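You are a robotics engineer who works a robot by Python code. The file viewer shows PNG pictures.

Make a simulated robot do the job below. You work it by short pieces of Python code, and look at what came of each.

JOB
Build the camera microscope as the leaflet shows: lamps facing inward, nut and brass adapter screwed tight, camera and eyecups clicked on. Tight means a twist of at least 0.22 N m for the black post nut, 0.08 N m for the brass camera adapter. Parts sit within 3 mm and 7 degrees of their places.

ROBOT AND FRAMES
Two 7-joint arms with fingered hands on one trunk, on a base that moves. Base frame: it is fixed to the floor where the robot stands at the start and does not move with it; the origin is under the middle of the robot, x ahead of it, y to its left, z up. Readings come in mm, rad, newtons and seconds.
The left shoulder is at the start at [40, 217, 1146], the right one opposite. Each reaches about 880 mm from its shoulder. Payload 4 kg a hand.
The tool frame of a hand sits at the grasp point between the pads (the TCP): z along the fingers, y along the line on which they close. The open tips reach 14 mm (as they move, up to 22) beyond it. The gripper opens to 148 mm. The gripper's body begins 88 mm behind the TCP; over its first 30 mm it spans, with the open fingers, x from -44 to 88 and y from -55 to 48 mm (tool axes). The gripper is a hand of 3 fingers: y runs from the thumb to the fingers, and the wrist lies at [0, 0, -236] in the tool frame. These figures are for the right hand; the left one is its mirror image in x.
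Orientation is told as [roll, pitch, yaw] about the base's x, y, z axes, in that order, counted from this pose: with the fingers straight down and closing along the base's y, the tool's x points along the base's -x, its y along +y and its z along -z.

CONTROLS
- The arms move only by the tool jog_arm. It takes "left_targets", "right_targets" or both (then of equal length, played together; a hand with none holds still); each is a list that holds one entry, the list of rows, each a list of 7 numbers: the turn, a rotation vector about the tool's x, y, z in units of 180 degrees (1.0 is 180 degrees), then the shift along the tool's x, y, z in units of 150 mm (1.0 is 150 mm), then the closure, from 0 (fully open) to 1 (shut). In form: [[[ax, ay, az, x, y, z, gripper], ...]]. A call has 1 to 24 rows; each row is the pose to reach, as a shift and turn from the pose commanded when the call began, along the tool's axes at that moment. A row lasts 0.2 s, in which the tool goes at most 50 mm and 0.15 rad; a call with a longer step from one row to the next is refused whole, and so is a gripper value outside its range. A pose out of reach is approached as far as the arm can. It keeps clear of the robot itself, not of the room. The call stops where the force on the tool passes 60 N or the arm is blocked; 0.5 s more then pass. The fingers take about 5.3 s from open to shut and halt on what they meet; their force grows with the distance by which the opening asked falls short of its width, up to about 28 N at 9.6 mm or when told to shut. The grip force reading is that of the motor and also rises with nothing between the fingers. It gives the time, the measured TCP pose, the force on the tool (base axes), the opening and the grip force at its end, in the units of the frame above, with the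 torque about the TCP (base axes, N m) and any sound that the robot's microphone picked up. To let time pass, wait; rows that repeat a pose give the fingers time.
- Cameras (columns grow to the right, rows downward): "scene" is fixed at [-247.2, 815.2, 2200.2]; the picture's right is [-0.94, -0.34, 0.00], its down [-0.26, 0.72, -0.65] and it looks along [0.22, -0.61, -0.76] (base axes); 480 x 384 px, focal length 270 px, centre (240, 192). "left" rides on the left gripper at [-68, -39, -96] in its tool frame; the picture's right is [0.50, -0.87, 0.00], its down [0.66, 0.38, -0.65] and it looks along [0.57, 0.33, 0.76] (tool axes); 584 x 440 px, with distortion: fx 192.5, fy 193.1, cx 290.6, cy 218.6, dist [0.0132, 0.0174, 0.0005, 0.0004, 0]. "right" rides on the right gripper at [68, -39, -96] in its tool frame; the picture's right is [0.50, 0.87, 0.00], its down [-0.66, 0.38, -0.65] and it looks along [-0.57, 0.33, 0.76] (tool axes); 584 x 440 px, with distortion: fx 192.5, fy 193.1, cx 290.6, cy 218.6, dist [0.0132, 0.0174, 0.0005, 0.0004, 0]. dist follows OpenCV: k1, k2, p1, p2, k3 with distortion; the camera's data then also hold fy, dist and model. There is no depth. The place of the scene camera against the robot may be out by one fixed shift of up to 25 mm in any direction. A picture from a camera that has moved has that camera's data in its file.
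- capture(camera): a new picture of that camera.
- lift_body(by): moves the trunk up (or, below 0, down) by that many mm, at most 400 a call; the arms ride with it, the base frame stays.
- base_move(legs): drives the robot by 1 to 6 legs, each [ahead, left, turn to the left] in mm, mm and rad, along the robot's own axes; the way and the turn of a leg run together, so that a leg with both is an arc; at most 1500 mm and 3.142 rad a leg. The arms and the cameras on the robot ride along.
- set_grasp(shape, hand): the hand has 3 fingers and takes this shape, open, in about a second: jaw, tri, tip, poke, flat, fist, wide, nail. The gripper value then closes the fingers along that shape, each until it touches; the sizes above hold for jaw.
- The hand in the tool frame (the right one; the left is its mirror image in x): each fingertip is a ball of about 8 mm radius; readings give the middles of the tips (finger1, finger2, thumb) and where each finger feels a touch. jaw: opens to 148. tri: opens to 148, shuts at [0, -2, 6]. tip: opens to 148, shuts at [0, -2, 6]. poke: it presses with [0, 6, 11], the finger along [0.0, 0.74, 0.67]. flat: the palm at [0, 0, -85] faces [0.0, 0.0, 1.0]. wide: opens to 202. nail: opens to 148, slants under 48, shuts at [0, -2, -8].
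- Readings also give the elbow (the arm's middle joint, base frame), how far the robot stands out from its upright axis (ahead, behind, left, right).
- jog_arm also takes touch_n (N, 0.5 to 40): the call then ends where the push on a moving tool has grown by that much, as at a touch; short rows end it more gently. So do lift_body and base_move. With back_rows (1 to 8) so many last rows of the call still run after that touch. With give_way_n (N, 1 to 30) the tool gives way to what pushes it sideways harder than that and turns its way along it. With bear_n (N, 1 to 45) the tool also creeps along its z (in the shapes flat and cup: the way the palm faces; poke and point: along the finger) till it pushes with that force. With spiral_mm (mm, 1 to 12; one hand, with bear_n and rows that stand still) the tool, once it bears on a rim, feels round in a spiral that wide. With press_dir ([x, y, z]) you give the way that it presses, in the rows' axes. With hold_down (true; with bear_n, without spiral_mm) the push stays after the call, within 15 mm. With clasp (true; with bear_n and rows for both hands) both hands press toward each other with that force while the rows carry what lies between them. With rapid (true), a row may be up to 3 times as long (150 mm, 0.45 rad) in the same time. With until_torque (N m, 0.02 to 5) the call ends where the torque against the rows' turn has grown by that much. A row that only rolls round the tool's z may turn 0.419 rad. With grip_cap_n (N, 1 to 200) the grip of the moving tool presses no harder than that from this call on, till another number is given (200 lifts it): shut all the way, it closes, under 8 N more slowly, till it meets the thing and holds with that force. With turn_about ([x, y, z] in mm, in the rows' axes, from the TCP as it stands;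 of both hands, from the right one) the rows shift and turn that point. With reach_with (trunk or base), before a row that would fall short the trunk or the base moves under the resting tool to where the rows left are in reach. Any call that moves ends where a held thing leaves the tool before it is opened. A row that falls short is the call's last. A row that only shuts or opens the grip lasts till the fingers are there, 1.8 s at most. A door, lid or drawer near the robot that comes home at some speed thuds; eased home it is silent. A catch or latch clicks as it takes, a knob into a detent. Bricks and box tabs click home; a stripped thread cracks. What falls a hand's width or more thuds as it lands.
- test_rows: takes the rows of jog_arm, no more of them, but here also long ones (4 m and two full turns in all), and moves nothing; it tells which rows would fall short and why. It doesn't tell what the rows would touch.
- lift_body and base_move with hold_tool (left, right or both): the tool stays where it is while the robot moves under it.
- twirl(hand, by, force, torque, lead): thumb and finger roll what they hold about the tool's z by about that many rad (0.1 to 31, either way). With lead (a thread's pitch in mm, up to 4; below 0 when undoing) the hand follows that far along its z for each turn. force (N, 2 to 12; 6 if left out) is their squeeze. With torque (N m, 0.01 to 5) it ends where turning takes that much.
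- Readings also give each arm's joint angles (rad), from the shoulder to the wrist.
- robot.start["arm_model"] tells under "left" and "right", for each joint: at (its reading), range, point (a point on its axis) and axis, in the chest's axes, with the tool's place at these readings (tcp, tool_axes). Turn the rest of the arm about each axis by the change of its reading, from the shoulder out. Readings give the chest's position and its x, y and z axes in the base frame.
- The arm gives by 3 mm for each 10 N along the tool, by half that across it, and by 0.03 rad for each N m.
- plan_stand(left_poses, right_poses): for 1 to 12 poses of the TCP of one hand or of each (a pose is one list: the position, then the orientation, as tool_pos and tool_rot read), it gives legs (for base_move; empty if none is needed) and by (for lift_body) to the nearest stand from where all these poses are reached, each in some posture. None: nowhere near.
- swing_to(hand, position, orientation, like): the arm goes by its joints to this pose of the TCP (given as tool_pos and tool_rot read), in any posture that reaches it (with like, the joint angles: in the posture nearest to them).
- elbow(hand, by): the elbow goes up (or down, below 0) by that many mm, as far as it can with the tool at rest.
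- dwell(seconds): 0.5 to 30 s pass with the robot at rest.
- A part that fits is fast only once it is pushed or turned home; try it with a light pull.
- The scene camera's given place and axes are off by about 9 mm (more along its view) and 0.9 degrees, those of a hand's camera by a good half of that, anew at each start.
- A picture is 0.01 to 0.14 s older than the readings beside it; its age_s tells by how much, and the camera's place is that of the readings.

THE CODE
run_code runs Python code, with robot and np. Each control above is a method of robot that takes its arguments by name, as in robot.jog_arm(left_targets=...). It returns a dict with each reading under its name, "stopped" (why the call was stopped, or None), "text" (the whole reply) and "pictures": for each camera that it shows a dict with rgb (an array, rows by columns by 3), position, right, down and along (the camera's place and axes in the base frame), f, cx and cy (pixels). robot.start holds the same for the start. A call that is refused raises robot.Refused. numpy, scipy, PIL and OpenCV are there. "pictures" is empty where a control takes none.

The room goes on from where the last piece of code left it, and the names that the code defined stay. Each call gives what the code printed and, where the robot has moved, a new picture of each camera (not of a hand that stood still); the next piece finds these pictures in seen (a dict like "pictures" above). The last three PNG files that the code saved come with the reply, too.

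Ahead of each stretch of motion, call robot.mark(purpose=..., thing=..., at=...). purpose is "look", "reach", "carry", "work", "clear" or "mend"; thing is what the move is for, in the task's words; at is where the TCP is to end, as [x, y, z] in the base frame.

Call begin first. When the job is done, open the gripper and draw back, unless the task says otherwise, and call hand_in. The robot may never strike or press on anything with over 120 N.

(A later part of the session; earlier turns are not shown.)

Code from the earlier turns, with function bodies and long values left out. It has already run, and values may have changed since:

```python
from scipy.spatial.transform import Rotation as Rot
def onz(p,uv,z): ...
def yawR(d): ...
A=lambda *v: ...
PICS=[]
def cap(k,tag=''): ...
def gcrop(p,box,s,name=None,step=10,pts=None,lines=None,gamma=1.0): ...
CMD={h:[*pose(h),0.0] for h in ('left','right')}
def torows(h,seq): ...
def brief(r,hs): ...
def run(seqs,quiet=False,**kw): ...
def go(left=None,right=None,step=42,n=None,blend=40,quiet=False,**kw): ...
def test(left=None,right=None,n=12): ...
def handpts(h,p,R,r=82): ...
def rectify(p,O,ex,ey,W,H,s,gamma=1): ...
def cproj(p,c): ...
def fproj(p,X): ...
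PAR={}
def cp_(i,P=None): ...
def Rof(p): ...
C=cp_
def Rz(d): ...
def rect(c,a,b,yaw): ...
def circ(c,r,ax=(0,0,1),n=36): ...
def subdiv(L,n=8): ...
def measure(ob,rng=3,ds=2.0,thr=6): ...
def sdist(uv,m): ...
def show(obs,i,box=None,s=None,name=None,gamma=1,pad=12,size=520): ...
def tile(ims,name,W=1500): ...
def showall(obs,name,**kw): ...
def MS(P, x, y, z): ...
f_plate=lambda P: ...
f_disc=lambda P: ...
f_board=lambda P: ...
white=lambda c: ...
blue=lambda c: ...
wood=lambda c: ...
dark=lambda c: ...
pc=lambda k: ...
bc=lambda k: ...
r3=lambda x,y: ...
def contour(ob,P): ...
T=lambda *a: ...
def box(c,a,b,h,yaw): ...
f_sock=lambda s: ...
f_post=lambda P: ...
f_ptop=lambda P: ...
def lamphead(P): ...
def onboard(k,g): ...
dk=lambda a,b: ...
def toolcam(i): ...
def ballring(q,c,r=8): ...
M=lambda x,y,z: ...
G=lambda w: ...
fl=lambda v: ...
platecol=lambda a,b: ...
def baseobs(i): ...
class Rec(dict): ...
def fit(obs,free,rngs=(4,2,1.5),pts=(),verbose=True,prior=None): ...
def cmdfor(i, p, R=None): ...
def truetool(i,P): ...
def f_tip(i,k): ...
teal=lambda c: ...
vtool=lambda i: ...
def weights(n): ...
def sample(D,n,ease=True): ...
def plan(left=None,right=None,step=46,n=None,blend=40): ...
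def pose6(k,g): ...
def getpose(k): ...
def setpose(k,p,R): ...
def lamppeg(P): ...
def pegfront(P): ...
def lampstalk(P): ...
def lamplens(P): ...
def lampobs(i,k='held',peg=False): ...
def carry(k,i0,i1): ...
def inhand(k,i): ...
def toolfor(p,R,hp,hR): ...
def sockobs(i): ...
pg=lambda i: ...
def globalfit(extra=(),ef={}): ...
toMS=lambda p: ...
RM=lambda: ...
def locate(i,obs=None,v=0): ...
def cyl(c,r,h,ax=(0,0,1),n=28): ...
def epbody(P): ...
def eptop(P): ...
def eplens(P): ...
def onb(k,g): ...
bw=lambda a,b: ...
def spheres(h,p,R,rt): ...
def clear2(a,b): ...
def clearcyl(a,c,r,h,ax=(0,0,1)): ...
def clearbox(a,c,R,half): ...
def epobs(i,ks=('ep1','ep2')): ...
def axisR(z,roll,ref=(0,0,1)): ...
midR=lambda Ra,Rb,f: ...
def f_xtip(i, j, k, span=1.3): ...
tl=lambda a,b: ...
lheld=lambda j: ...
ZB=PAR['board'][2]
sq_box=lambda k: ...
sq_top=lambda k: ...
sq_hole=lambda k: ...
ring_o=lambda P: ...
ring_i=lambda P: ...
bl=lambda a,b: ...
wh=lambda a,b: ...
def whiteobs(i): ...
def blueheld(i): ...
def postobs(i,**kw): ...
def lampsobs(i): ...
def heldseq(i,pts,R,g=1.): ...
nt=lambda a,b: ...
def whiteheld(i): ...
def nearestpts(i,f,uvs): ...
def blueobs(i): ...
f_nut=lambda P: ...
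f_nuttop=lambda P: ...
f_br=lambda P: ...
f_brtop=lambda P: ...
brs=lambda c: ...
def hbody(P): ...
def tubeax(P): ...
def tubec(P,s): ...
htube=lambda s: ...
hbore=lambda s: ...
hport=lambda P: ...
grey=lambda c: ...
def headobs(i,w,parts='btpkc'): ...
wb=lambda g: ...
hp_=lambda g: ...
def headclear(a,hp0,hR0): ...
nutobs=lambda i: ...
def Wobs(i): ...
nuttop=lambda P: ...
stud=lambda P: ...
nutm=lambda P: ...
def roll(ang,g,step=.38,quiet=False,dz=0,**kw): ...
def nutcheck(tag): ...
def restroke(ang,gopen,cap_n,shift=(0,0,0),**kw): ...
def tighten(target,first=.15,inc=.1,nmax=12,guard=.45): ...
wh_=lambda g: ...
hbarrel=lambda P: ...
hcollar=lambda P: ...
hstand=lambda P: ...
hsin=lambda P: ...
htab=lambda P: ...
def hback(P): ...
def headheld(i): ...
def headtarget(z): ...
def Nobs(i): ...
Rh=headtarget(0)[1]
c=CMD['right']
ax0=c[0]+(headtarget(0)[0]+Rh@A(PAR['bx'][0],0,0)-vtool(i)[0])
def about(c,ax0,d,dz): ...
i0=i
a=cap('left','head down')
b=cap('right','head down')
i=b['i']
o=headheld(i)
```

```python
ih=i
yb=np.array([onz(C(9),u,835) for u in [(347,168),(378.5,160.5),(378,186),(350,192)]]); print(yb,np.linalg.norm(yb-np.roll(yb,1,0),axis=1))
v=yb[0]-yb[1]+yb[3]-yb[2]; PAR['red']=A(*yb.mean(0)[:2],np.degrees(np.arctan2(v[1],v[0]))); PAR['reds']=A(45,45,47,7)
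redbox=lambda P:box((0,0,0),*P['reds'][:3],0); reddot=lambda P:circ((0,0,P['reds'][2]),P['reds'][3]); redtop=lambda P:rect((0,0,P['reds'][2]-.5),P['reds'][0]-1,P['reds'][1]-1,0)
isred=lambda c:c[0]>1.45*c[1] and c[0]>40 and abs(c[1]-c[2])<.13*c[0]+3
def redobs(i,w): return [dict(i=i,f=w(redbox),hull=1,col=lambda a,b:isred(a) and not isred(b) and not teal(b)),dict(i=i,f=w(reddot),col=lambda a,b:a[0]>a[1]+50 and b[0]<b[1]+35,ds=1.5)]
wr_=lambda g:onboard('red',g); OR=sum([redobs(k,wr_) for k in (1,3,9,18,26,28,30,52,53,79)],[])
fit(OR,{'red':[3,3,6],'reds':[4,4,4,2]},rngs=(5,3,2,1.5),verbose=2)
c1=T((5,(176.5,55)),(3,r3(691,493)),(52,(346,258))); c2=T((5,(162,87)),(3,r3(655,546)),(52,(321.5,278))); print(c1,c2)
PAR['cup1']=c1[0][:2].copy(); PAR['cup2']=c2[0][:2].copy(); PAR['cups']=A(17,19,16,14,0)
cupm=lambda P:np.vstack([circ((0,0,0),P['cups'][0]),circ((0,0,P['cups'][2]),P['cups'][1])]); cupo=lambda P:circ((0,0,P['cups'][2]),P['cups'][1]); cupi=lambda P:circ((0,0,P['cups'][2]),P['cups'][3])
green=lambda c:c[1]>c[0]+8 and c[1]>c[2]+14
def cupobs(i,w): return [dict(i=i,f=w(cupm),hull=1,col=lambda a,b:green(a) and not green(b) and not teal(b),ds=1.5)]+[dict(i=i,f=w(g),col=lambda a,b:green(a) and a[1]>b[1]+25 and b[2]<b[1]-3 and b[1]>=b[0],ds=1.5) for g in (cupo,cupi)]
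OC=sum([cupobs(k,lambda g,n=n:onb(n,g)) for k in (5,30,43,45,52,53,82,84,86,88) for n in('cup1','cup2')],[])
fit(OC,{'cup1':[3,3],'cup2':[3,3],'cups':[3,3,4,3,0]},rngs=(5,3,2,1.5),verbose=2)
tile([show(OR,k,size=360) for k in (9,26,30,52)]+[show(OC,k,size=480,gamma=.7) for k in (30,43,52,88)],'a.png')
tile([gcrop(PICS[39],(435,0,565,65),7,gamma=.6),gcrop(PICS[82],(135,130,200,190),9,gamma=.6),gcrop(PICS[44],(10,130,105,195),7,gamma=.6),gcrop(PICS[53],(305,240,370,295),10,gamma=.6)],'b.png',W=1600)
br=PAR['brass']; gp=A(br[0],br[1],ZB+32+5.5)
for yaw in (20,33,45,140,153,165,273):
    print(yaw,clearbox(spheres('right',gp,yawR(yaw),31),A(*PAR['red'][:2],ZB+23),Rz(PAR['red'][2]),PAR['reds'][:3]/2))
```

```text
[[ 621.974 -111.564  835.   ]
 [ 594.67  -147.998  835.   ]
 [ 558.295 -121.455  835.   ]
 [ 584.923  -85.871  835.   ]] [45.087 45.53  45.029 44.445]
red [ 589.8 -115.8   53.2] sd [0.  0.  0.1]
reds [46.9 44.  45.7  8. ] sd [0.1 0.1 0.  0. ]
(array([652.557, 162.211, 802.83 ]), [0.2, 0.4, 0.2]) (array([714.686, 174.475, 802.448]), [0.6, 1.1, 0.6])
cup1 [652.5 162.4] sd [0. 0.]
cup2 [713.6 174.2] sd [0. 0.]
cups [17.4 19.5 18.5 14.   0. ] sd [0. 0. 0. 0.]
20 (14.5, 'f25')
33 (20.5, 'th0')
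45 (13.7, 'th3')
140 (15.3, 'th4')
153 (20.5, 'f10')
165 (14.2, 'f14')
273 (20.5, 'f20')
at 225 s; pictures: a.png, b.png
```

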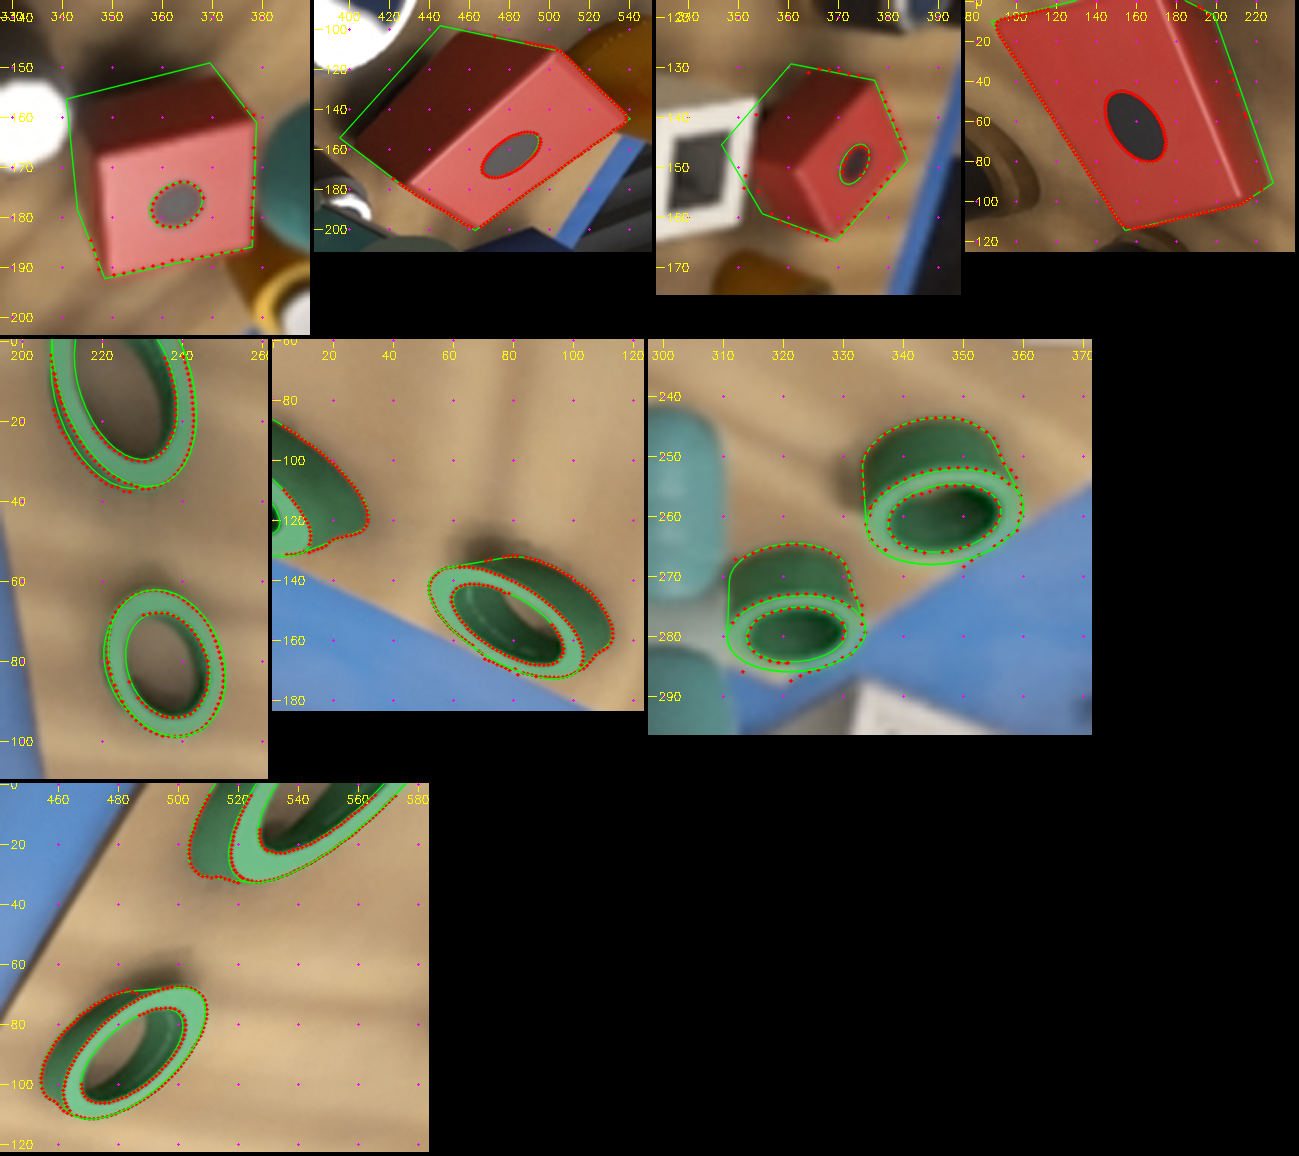

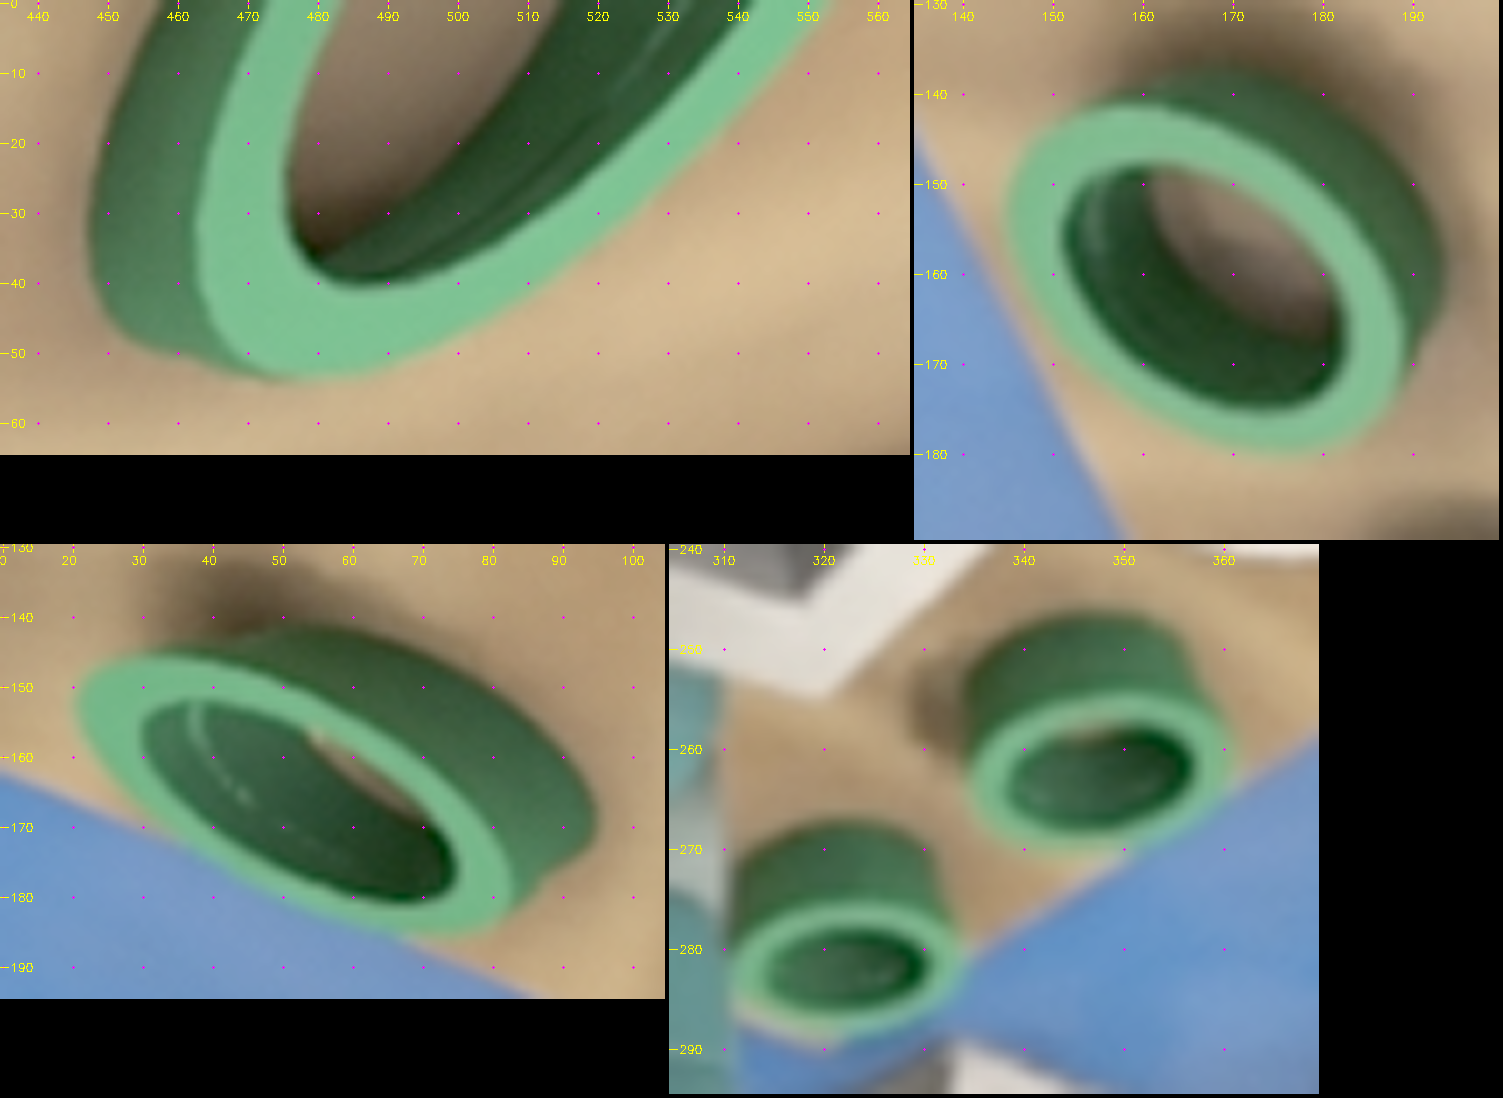

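```python
c=CMD['right']; robot.mark(purpose='clear',thing='microscope head',at=fl(c[0]+A(0,0,90)))
pc0=c[0]-RM()@A(7,0,0)
r=run({'right':[(c[0],c[1],G(88)),(pc0,c[1],G(100))]})
gR=yawR(153); robot.mark(purpose='reach',thing='brass camera adapter',at=fl(gp))
assert 'right_touch' not in r
r=go(right=[(pc0+A(0,0,100),),(gp+A(5,250,230),gR,G(70)),(gp+A(0,10,110),gR,G(48)),(gp+A(0,-2,45),gR)],blend=25)
a=cap('left','head seated'); b=cap('right','above brass'); i=b['i']; j=a['i']
brobs=lambda i:[dict(i=i,f=f_br,hull=1,col=lambda a,b:brs(a) and not brs(b) and not teal(b),ds=1.5),dict(i=i,f=f_brtop,col=lambda a,b:a.min()>110 and a.sum()>b.sum()+50,ds=1.5)]
o1=locate(i,[baseobs(i)[2]]+brobs(i)+redobs(i,wr_)[1:])
o3=locate(j,baseobs(j)[1:]+sockobs(j)+blueobs(j)+Nobs(j)); setpose('H',*headtarget(-50)); wH=lambda g:pose6('H',g)
tile([show(o1,i,(230,120,370,260),5),show([dict(i=j,f=wH(g),hull=1) for g in(hbody,hbarrel,htube(1),htube(-1),hport)]+o3,j,(230,135,345,240),7)],'a.png',W=1600)
```

```text
t 226.6 stopped: None
right [556.4, 349.6, 961.5] [  0.2  -2.1 166.5] F [-0.3, 0.2, 0.0] T [-0.01, -0.02, 0.0] w 101.5 gf 0.1 [[50.7, 28.4, 6.5], [-50.7, 29.9, 5.5], [-0.7, -57.7, 6.1]]
   right joints allow a turn about the tool's z of : [3.491, -2.967]
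t 231.6 stopped: None
right [522.6, -122.3, 867.0] [ -0.4   0.2 152.5] F [-0.2, 0.4, -0.1] T [-0.01, -0.01, -0.01] w 47.6 gf 0.0 [[26.5, 16.1, 6.2], [-27.5, 16.3, 6.3], [0.3, -31.6, 5.6]]
   right joints allow a turn about the tool's z of : [3.665, -2.443]
pic 93 left head seated
pic 94 right above brass
pic 94 [-0.2  1.6  0.1  0.1  1.5 -0.6] tool [ 523.1 -119.8  867.2] [ -0.4   0.2 152.6]
pic 93 [ 1.2 -1.2 -1.1 -0.7  4.3 -0.6] tool [ 448.6  560.6 1027. ] [ 23.9  35.1 162.3]
at 232 s; pictures: scene, right, a.png
```

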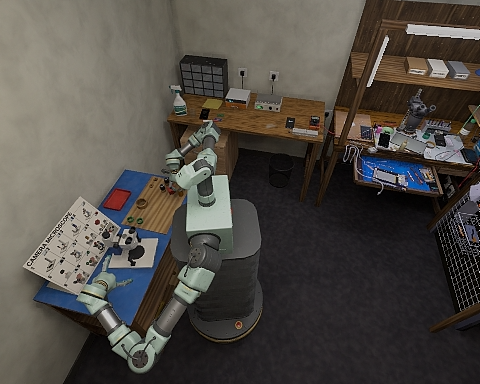

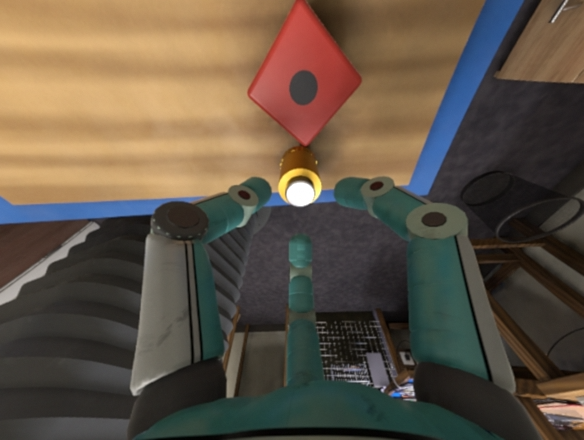

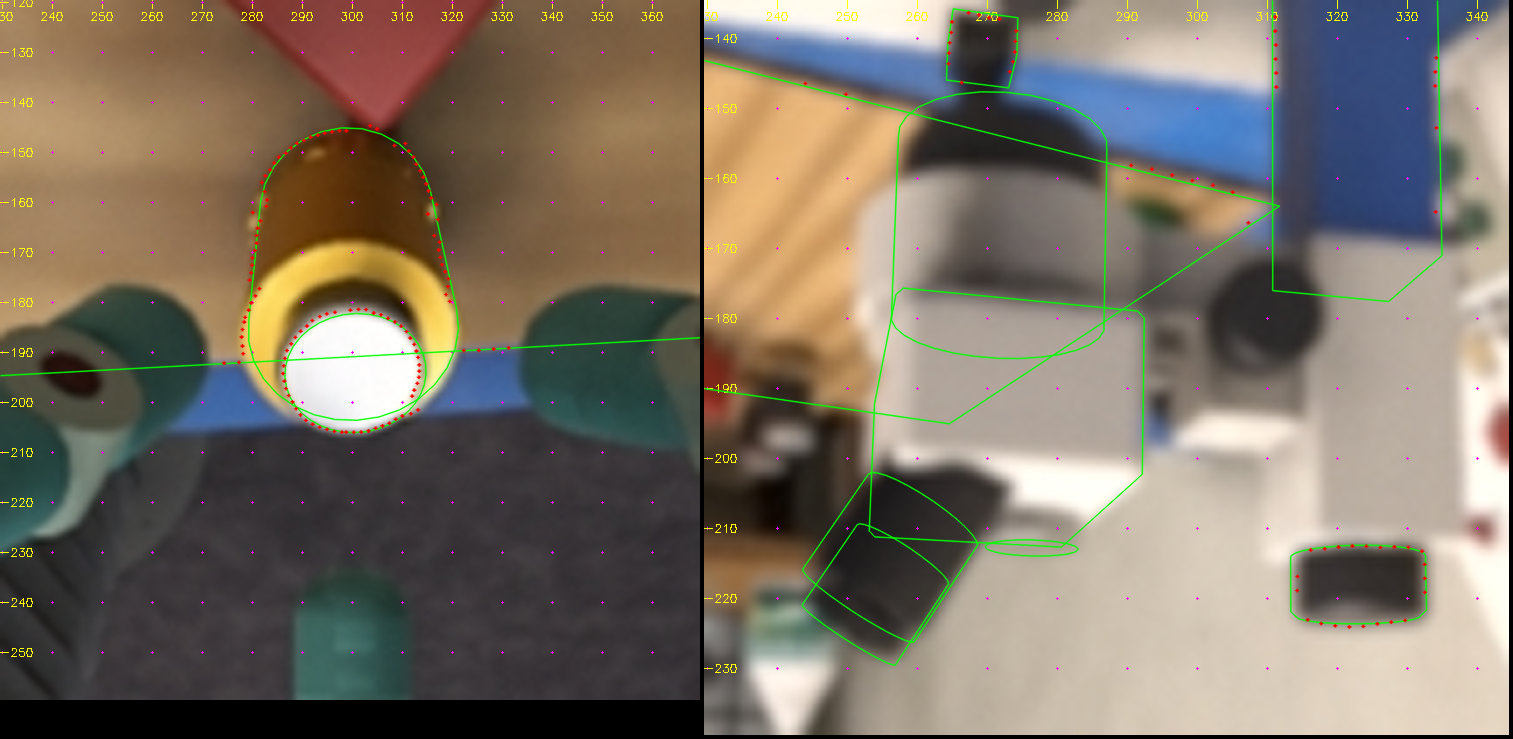

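```python
Hp,HR=getpose('H')
for zb in (32,35,37):
    for rt in (23,29):
        print(zb,rt,min((min(headclear(spheres('right',Hp+HR@A(5.3,0,99+zb+5.5),yawR(y),rt),Hp,HR)),y) for y in range(0,360,6)))
gp=A(br[0],br[1],ZB+36+5.5); pc_,Rc_=cmdfor(i,gp-gR@A(0,.5,0),gR)
r=go(right=[(pc_,Rc_,G(46))],n=3,quiet=True)
r=go(right=[(None,None,1.0)],n=1,grip_cap_n=13)
b=cap('right','brass gripped'); i=b['i']; o1=locate(i,[baseobs(i)[2]]+redobs(i,wr_)[1:])
setpose('held',A(br[0],br[1],ZB),np.eye(3)); PAR['brs']=A(16.8,45,10.5,55.7)
brm=lambda P:cyl((0,0,0),P['brs'][0],P['brs'][1]); brsh=lambda P:circ((0,0,P['brs'][1]),P['brs'][0]); brt=lambda P:circ((0,0,P['brs'][3]),P['brs'][2])
def brheld(i,w=wh_): return [dict(i=i,f=w(brm),hull=1,col=lambda a,b:a[2]<.6*a[0] and not teal(b) and abs(a-b).sum()>35,ds=1.5,thr=4),dict(i=i,f=w(brsh),col=lambda a,b:a[2]<.75*a[0] and not teal(b) and a.sum()>b.sum()+50,ds=1.5),dict(i=i,f=w(brt),col=lambda a,b:a.min()>90 and a[2]>b[2]+25,ds=1.5)]
setpose('br0',A(br[0],br[1],ZB),np.eye(3)); o=brheld(i); o0=sum([brheld(k,lambda g:pose6('br0',g)) for k in (94,43,45,82,84)],[])
fit(o+o0,{'held':[2,2,.3,2,2,0],'br0':[1,1,0,0,0,0],'brs':[1,2,1,2]},rngs=(3,2,1.5)); hp,hR=inhand('held',i)
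show(o,i,(230,130,370,270),5,'a.png');pass
```

```text
32 23 ((0.4, 'f13'), 12)
32 29 ((-3.0, 'f12'), 12)
35 23 ((2.5, 'f13'), 12)
35 29 ((-1.2, 'f12'), 12)
37 23 ((4.0, 'f13'), 12)
37 29 ((0.3, 'f12'), 12)
t 234.1 stopped: None
right [526.2, -120.9, 829.7] [  0.1  -0.3 153. ] F [-0.4, -0.3, 0.4] T [-0.02, -0.02, 0.04] w 29.3 gf 9.1 [[19.0, 10.1, 6.5], [-18.8, 10.8, 5.5], [-0.8, -22.3, 5.0]]
   left_mean force : [-0.08, 0.06, -0.01]
   right_mean force : [-0.14, -0.06, 0.1]
   right_touch : [[13.9, 8.6, 5.8], [-14.7, 7.6, 6.0], [-0.9, -16.3, 4.2]]
   right joints allow a turn about the tool's z of : [3.491, -2.443]
pic 95 right brass gripped
pic 95 [-0.2  0.9 -0.3  0.1  0.9  1. ] tool [ 526.5 -118.3  830.6] [  0.1  -0.4 153. ]
held [ 525.6 -118.   789.     0.     1.2    0. ] sd [0.2 0.1 0.2 0.2 0.2]
br0 [ 525.1 -119.6  788.8    0.     0.     0. ] sd [0. 0.]
brs [16.9 46.1 10.6 54.9] sd [0.  0.1 0.  0.1]
rms [(95, 49, 0.22), (95, 52, 0.13), (95, 63, 0.11), (94, 72, 0.52), (94, 63, 0.49), (94, 55, 0.43), (43, 120, 0.49), (43, 95, 0.42), (43, 86, 0.6), (45, 123, 0.26), (45, 98, 0.17), (45, 80, 0.24), (82, 41, 0.5), (82, 25, 0.59), (82, 23, 0.49), (84, 41, 0.57), (84, 19, 0.34), (84, 21, 0.45)]
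held world [ 525.617 -118.018  789.006] [0.002 1.168 0.   ] axis [ 0.02 -0.    1.  ] in tool [-0.658  0.038 41.582] [ 0.012 -0.007 -1.   ]
at 234 s; pictures: scene, right, a.png
```

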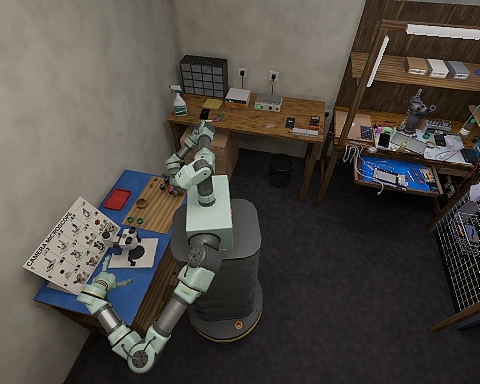

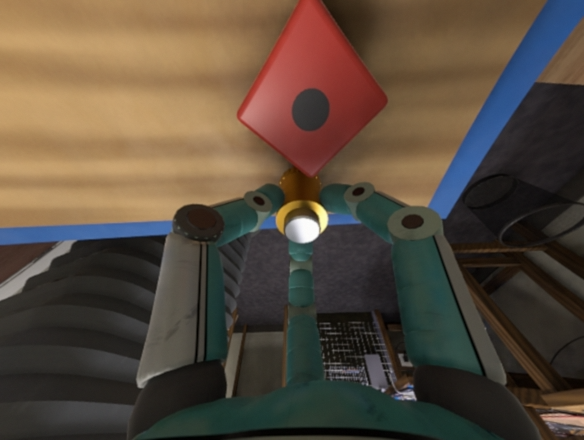

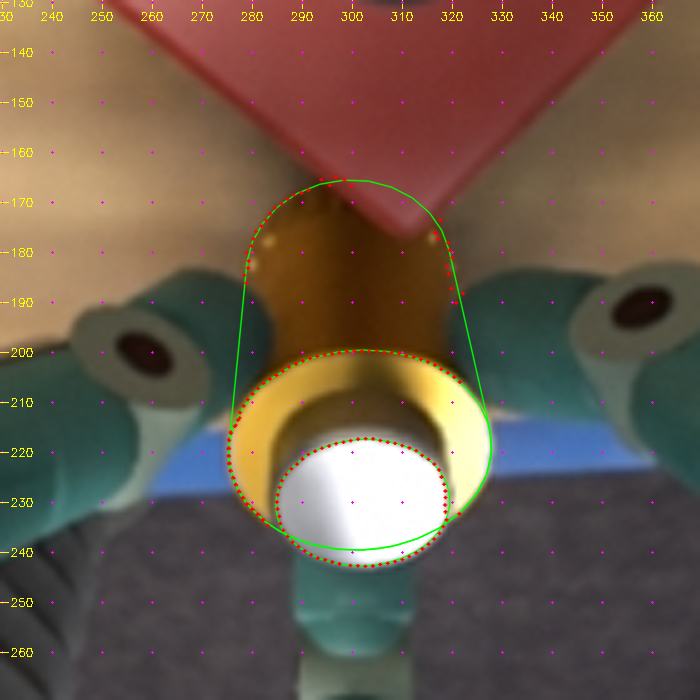

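```python
c=CMD['right']; portc=lambda z:getpose('H')[0]+getpose('H')[1]@A(PAR['port'][0],0,z)
tp=portc(122)+A(0,0,41.6); robot.mark(purpose='carry',thing='brass adapter onto the head',at=fl(portc(104+41.6)))
r=go(right=[(c[0]+A(0,0,75),),(A(535,-60,1010),yawR(190)),(tp+A(0,-30,48),yawR(310)),(tp+A(0,-1.5,0),yawR(322))],blend=25)
i0=i; a=cap('left','brass over port'); b=cap('right','brass over port'); i=b['i']; j=a['i']
carry('held',i0,i); o=brheld(i); fit(o,{'held':[2,2,1,2,2,0]},rngs=(3,2,1.5)); hp,hR=inhand('held',i)
oH=headobs(i,wH,'bt')+[dict(i=i,f=wH(lambda P:cyl((P['port'][0],0,99),12.5,8)),hull=1,thr=4)]
tile([show(o+oH+baseobs(i)+Nobs(i),i,(170,20,430,270),4),show([dict(i=j,f=wH(g),hull=1) for g in(hbody,htube(1),hport)]+[dict(i=j,f=wh_(brm),hull=1)],j,(240,190,310,260),7)],'a.png',W=1600) if PAR.update({'pic%d'%j:PAR['pic93'].copy()}) is None else 0
```

```text
t 242.0 stopped: None
right [553.3, 352.4, 1039.1] [  0.2  -0.1 -38.5] F [-0.2, 0.4, -1.1] T [0.01, 0.01, -0.01] w 29.2 gf 13.4 [[17.7, 11.6, 6.2], [-19.6, 10.8, 6.6], [-0.4, -21.8, 4.7]]
   right_touch : [[14.4, 7.2, 5.7], [-15.5, 7.7, 5.8], [-1.3, -16.0, 4.8]]
   right joints allow a turn about the tool's z of : [6.283, -0.175]
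pic 96 left brass over port
pic 97 right brass over port
held [554.1 354.2 995.2   0.4  -0.9   0. ] sd [0.2 0.2 0.3 0.2 0.2]
rms [(97, 68, 0.29), (97, 29, 0.26), (97, 31, 0.43)]
held world [554.065 354.16  995.249] [  0.094   0.127 168.52 ] axis [-0.002  0.002  1.   ] in tool [-0.492  0.135 41.688] [ 0.001  0.006 -1.   ]
at 242 s; pictures: scene, right, a.png
```

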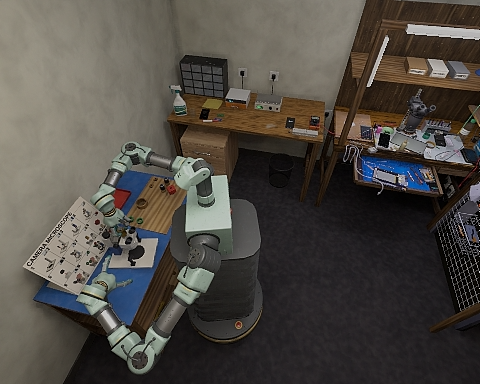

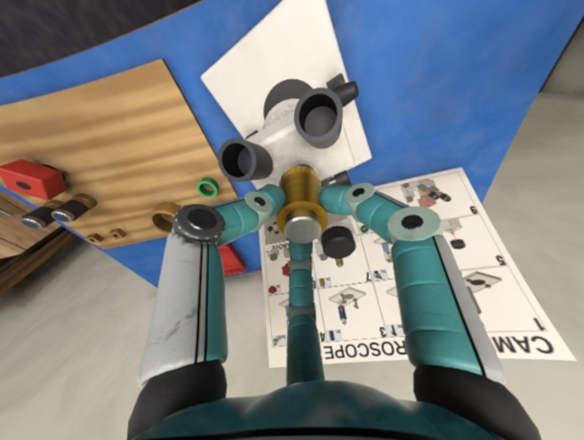

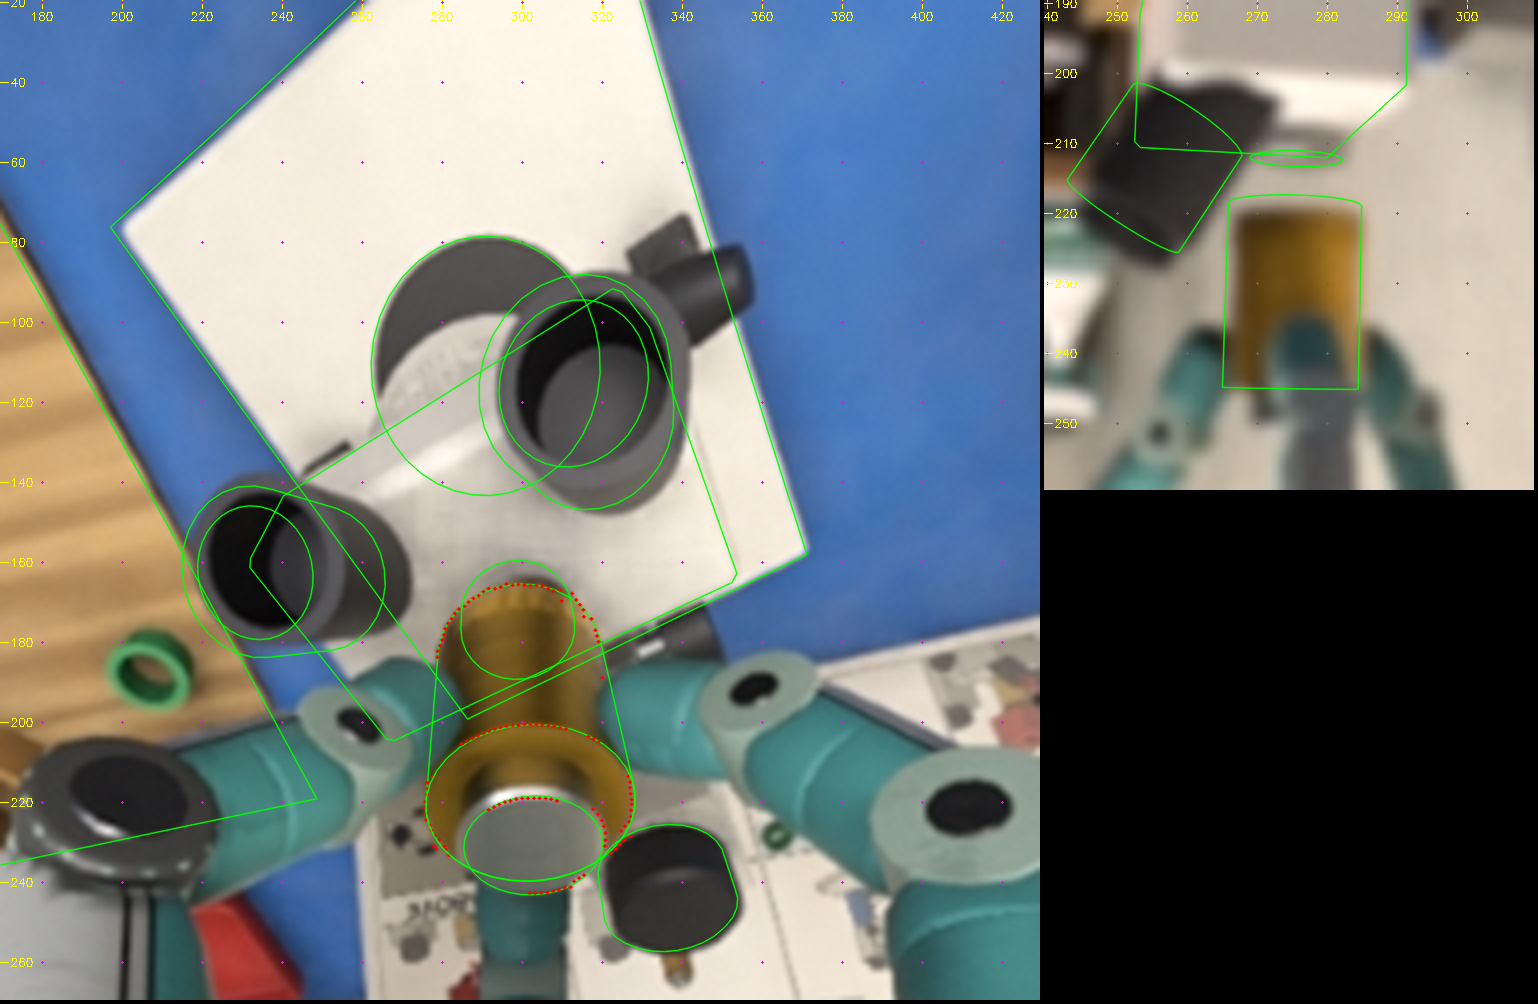

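```python
fixobs=lambda i:[baseobs(i)[2]]+sum([cupobs(i,lambda g,n=n:onb(n,g)) for n in('cup1','cup2')],[])
plate0=PAR['plate'].copy()
def tubeobs(i,ss=(1,-1)):
    o=[]
    for s in ss: o+=[dict(i=i,f=wH(lambda P,s=s:circ(tubec(P,s),P['tube'][4],tubeax(P))),col=lambda a,b:a.max()<120 and b.sum()>a.sum()+100 and not teal(b) and not teal(a)),dict(i=i,f=wH(hbore(s)),col=lambda a,b:a.max()<35 and b.sum()>a.sum()+50 and b.max()<125,thr=4,ds=1.5)]
    return o
oH=tubeobs(i)+[dict(i=j,f=wH(htube(s)),hull=1,col=dk) for s in(1,)]+[dict(i=j,f=wH(hbarrel),hull=1,col=lambda a,b:a.max()<70 and wood(b))]
ob=baseobs(i)[:2]+sockobs(i)[:1]+fixobs(i)+baseobs(j)+sockobs(j)
oj=[dict(i=j,f=lambda P:brm(P)@(truetool(i,P)[1]@hR).T+truetool(i,P)[0]+truetool(i,P)[1]@hp,hull=1,col=lambda a,b:a[2]<.6*a[0] and b.min()>140)]
fit(ob+oH+oj,{'plate':[2,2,0,2,0,0],'H':[2,2,1,.7,.7,4],'pic%d'%i:[1,1,1,1.5,1.5,1.5],'pic%d'%j:[1,1,1,2,2,2]},rngs=(6,4,3,2,1.5),prior={'pic%d'%j:PAR['pic93']})
carry('held',i,i); p,R=vtool(i); setpose('held',p+R@hp,R@hR)
print(plate0,'offset brass-port',(getpose('held')[0]-portc(107.7))@RM(),Rot.from_matrix(getpose('H')[1]).as_euler('xyz',degrees=True))
tile([show(o+oH+ob+[dict(i=i,f=wH(lambda P:cyl((P['port'][0],0,99),12.5,8)),hull=1),dict(i=i,f=wH(hbody),hull=1)],i,(170,20,430,270),4),show(oH+oj+[dict(i=j,f=wH(g),hull=1) for g in(hbody,hport)],j,(240,190,310,260),7)],'a.png',W=1600)
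```

```text
plate [559.3 355.1 800.9  22.1 238.9 178.1] sd [0.2 0.2 0.1]
H [547.5 354.4 877.    0.7   0.4  -1.5] sd [0.7 0.7 0.3 0.3 0.3 0.1]
pic97 [-0.7  1.5 -1.3  0.6 -0.9  0.7] sd [0.3 0.4 0.3 1.  0.7 0.8]
pic96 [ 0.6 -2.1 -4.  -1.8  4.8 -0.5] sd [0.5 0.5 0.5 1.1 0.9 1.1]
rms [(97, 126, 0.15), (97, 39, 0.13), (97, 19, 0.17), (97, 119, 0.13), (97, 31, 0.14), (97, 13, 0.13), (97, 20, 0.21), (96, 73, 0.21), (96, 41, 0.14), (96, 28, 0.14), (96, 27, 0.11), (96, 15, 0.26), (97, 45, 0.23), (97, 52, 0.1), (97, 31, 0.22), (97, 46, 0.14), (96, 13, 0.41), (96, 3, 1.47), (96, 22, 0.35)]
[559.01  354.34  800.935  21.982 238.863 178.095] offset brass-port [-0.179 -1.895 12.545] [ 0.699  0.361 19.362]
at 242 s; pictures: a.png
```

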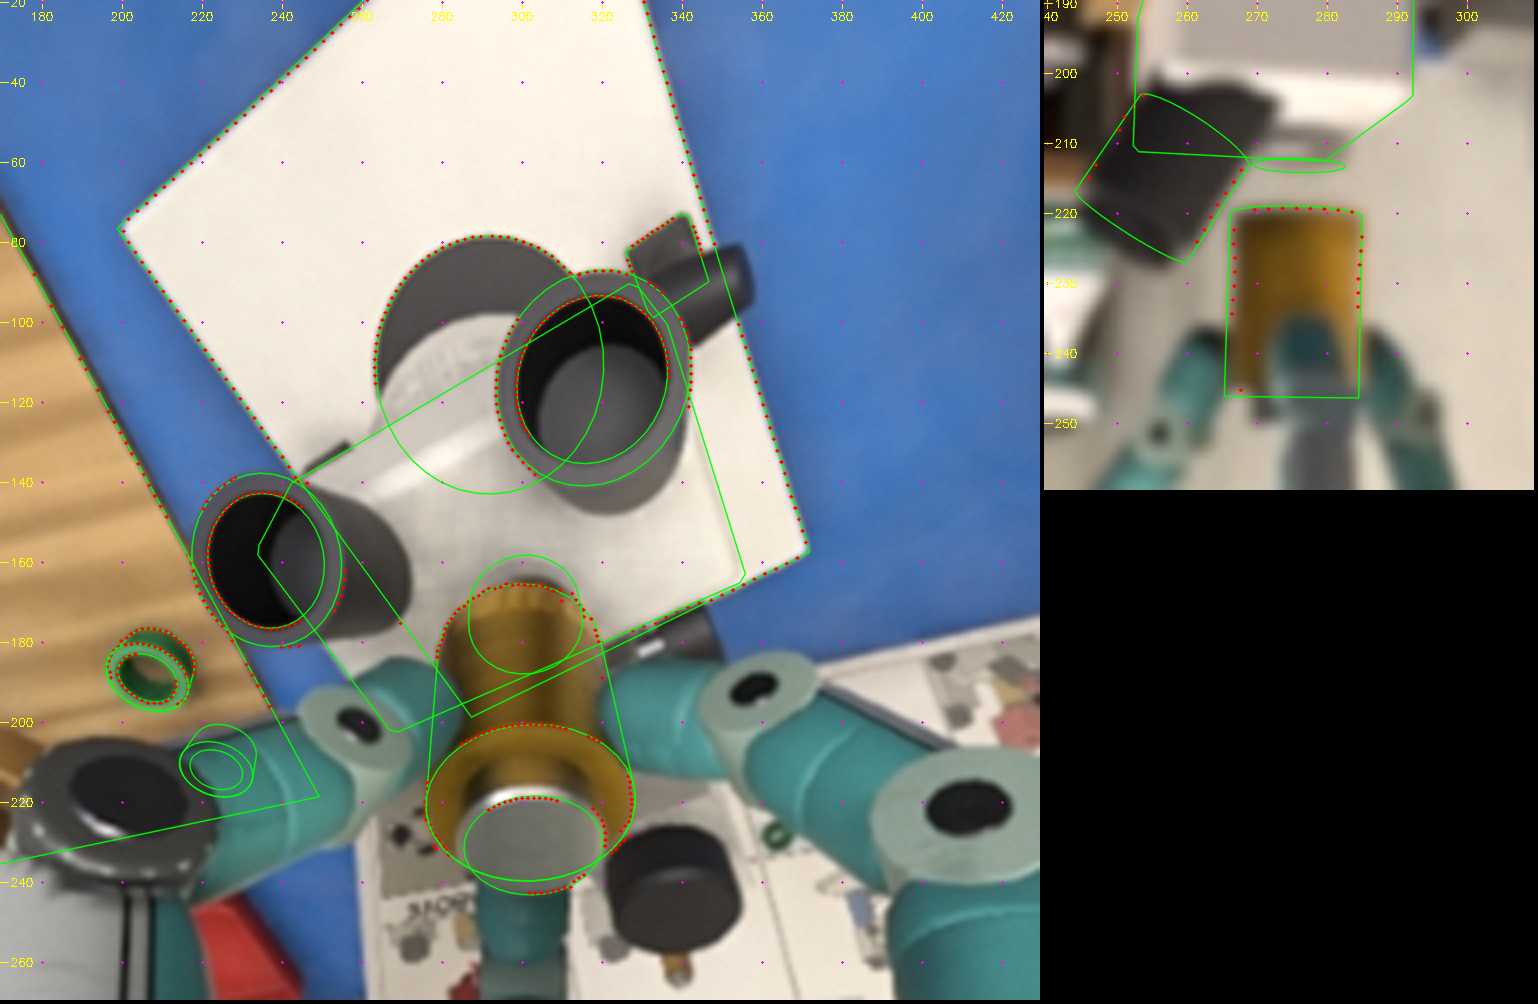

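```python
c=CMD['right']; d=RM()@A(.1,1.6,0)
r=run({'right':[(c[0]+d-A(0,0,z),c[1],1.) for z in (4,9,12,14,16,18,20,22,24,26)]},touch_n=3)
def brasscheck(tag):
    global hp,hR
    a=cap('left',tag); b=cap('right',tag); i=b['i']; j=a['i']; PAR['pic%d'%j]=PAR['pic96'].copy()
    o1=locate(i,baseobs(i)+sockobs(i)+Nobs(i)+tubeobs(i)); p,R=vtool(i); setpose('held',p+R@hp,np.eye(3))
    o=brheld(i); fit(o,{'held':[1.5,1.5,3,1.5,1.5,0]},rngs=(4,3,2,1.5),verbose=0); hp,hR=inhand('held',i); print('brass rel. head top',(getpose('held')[0]-portc(99))@RM())
    fit(baseobs(j)[1:]+sockobs(j)+Nobs(j)+blueobs(j),{'pic%d'%j:[1,1,1,2,2,2]},prior={'pic%d'%j:PAR['pic96']},verbose=0)
    setpose('BR',portc(99),np.eye(3))
    tile([show(o+o1,i,(220,110,380,270),5),show([dict(i=j,f=pose6('BR',brm),hull=1)],j,(240,190,310,260),9)],'a.png',W=1600); return i
i=brasscheck('brass on port')
```

```text
t 244.2 stopped: stopped in row 8 (right hand): the force on the tool changed by as much as was asked; the commanded pose now lies on the row's line, as far along as the tool got
right [553.3, 354.4, 1021.4] [  0.3  -0.1 -38.5] F [-0.9, 0.2, 0.9] T [0.03, -0.02, -0.02] w 29.8 gf 12.7 [[17.7, 11.6, 6.2], [-19.1, 11.4, 5.6], [-0.4, -21.8, 4.7]]
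   right_touch : [[13.8, 8.3, 6.3], [-15.1, 7.6, 5.9], [-0.8, -15.9, 4.9]]
   right joints allow a turn about the tool's z of : [6.283, -0.175]
   stopped in row 8 (right hand) : the force on the tool changed by as much as was asked; the commanded pose now lies on the row's line, as far along as the tool got
pic 98 left brass on port
pic 99 right brass on port
pic 99 [-0.6  1.5 -0.4  1.  -0.5  3.2] tool [ 553.8  355.3 1021.7] [  0.4  -0.2 -38.6]
held world [554.922 354.909 979.993] [-0.394 -0.301  0.001] axis [-0.005  0.007  1.   ] in tool [-1.034  0.171 41.753] [ 0.005  0.008 -1.   ]
brass rel. head top [ 1.162 -0.857  4.005]
at 244 s; pictures: scene, right, a.png
```

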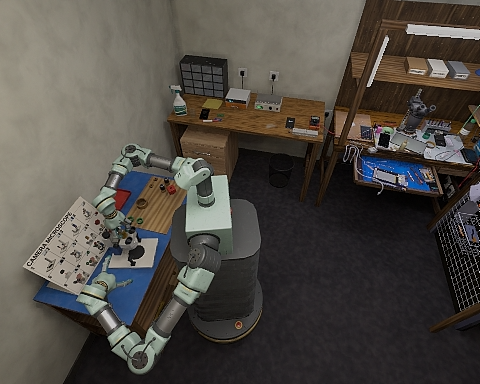

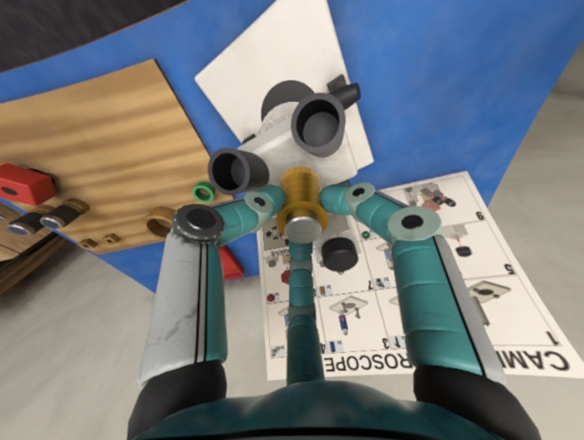

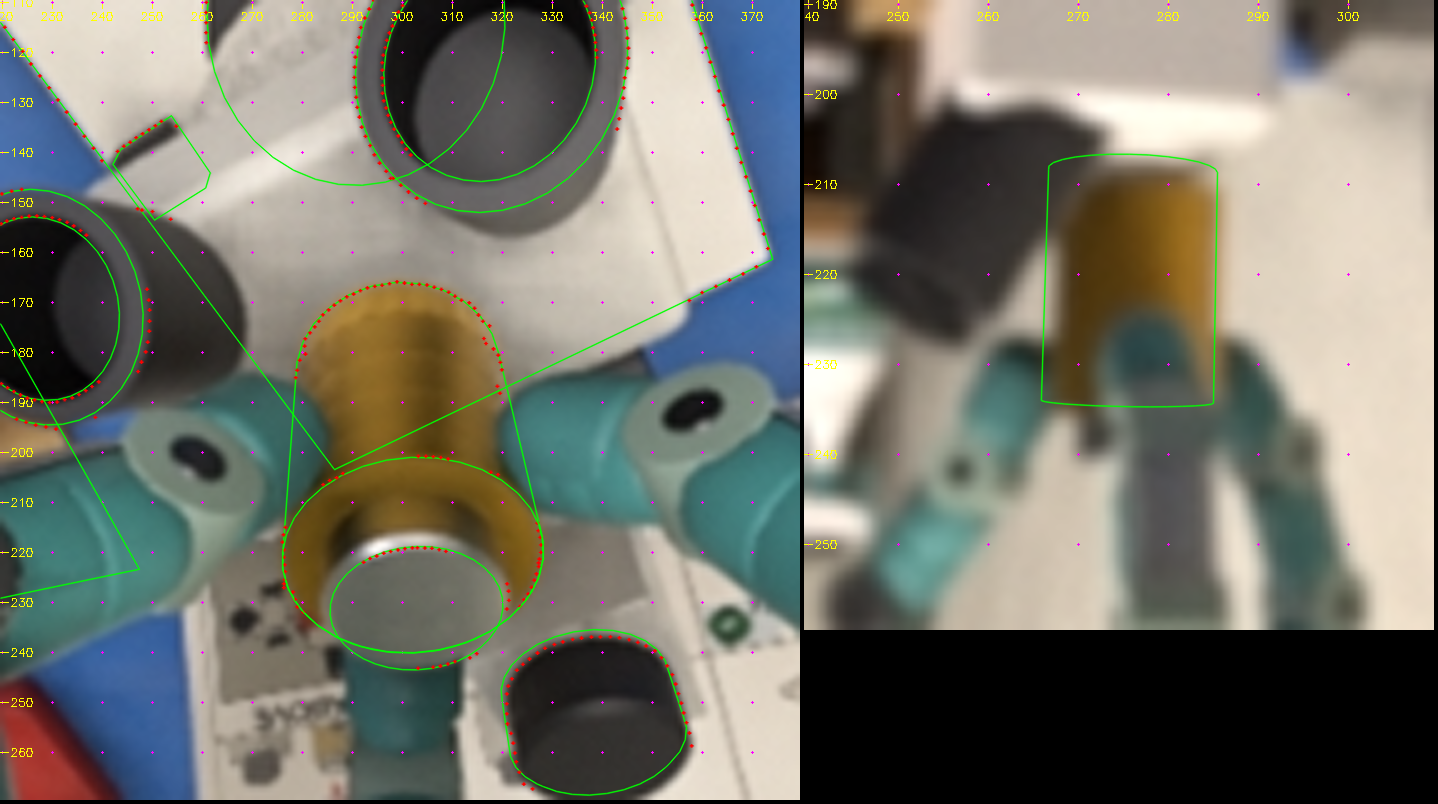

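```python
robot.mark(purpose='work',thing='screw the brass adapter tight',at=fl(portc(99+43)))
r=roll(6.1,1.,step=.3,bear_n=2.5,until_torque=0.1)
i=brasscheck('brass stroke 1')
```

```text
t 249.0 stopped: None
right [553.4, 353.7, 1019.5] [  0.6  -0.2 -27.8] F [-0.5, -0.1, 1.0] T [-0.01, -0.04, 0.01] w 29.8 gf 13.2 [[18.2, 9.8, 6.1], [-20.8, 10.5, 5.7], [-0.4, -21.8, 4.7]]
   right_touch : [[14.2, 7.7, 5.8], [-15.5, 8.1, 5.7], [-1.2, -17.6, 4.7]]
   right joints allow a turn about the tool's z of : [0.175, -6.283]
pic 100 left brass stroke 1
pic 101 right brass stroke 1
pic 101 [-0.6  1.8 -0.7 -1.6 -2.5  0.6] tool [ 553.8  355.5 1020.5] [  0.6  -0.3 -27.9]
held world [554.824 354.985 978.812] [-0.397 -0.337  0.001] axis [-0.006  0.007  1.   ] in tool [-0.925 -0.392 41.719] [ 0.004  0.013 -1.   ]
brass rel. head top [ 1.1   -0.75   2.823]
at 249 s; pictures: scene, right, a.png
```

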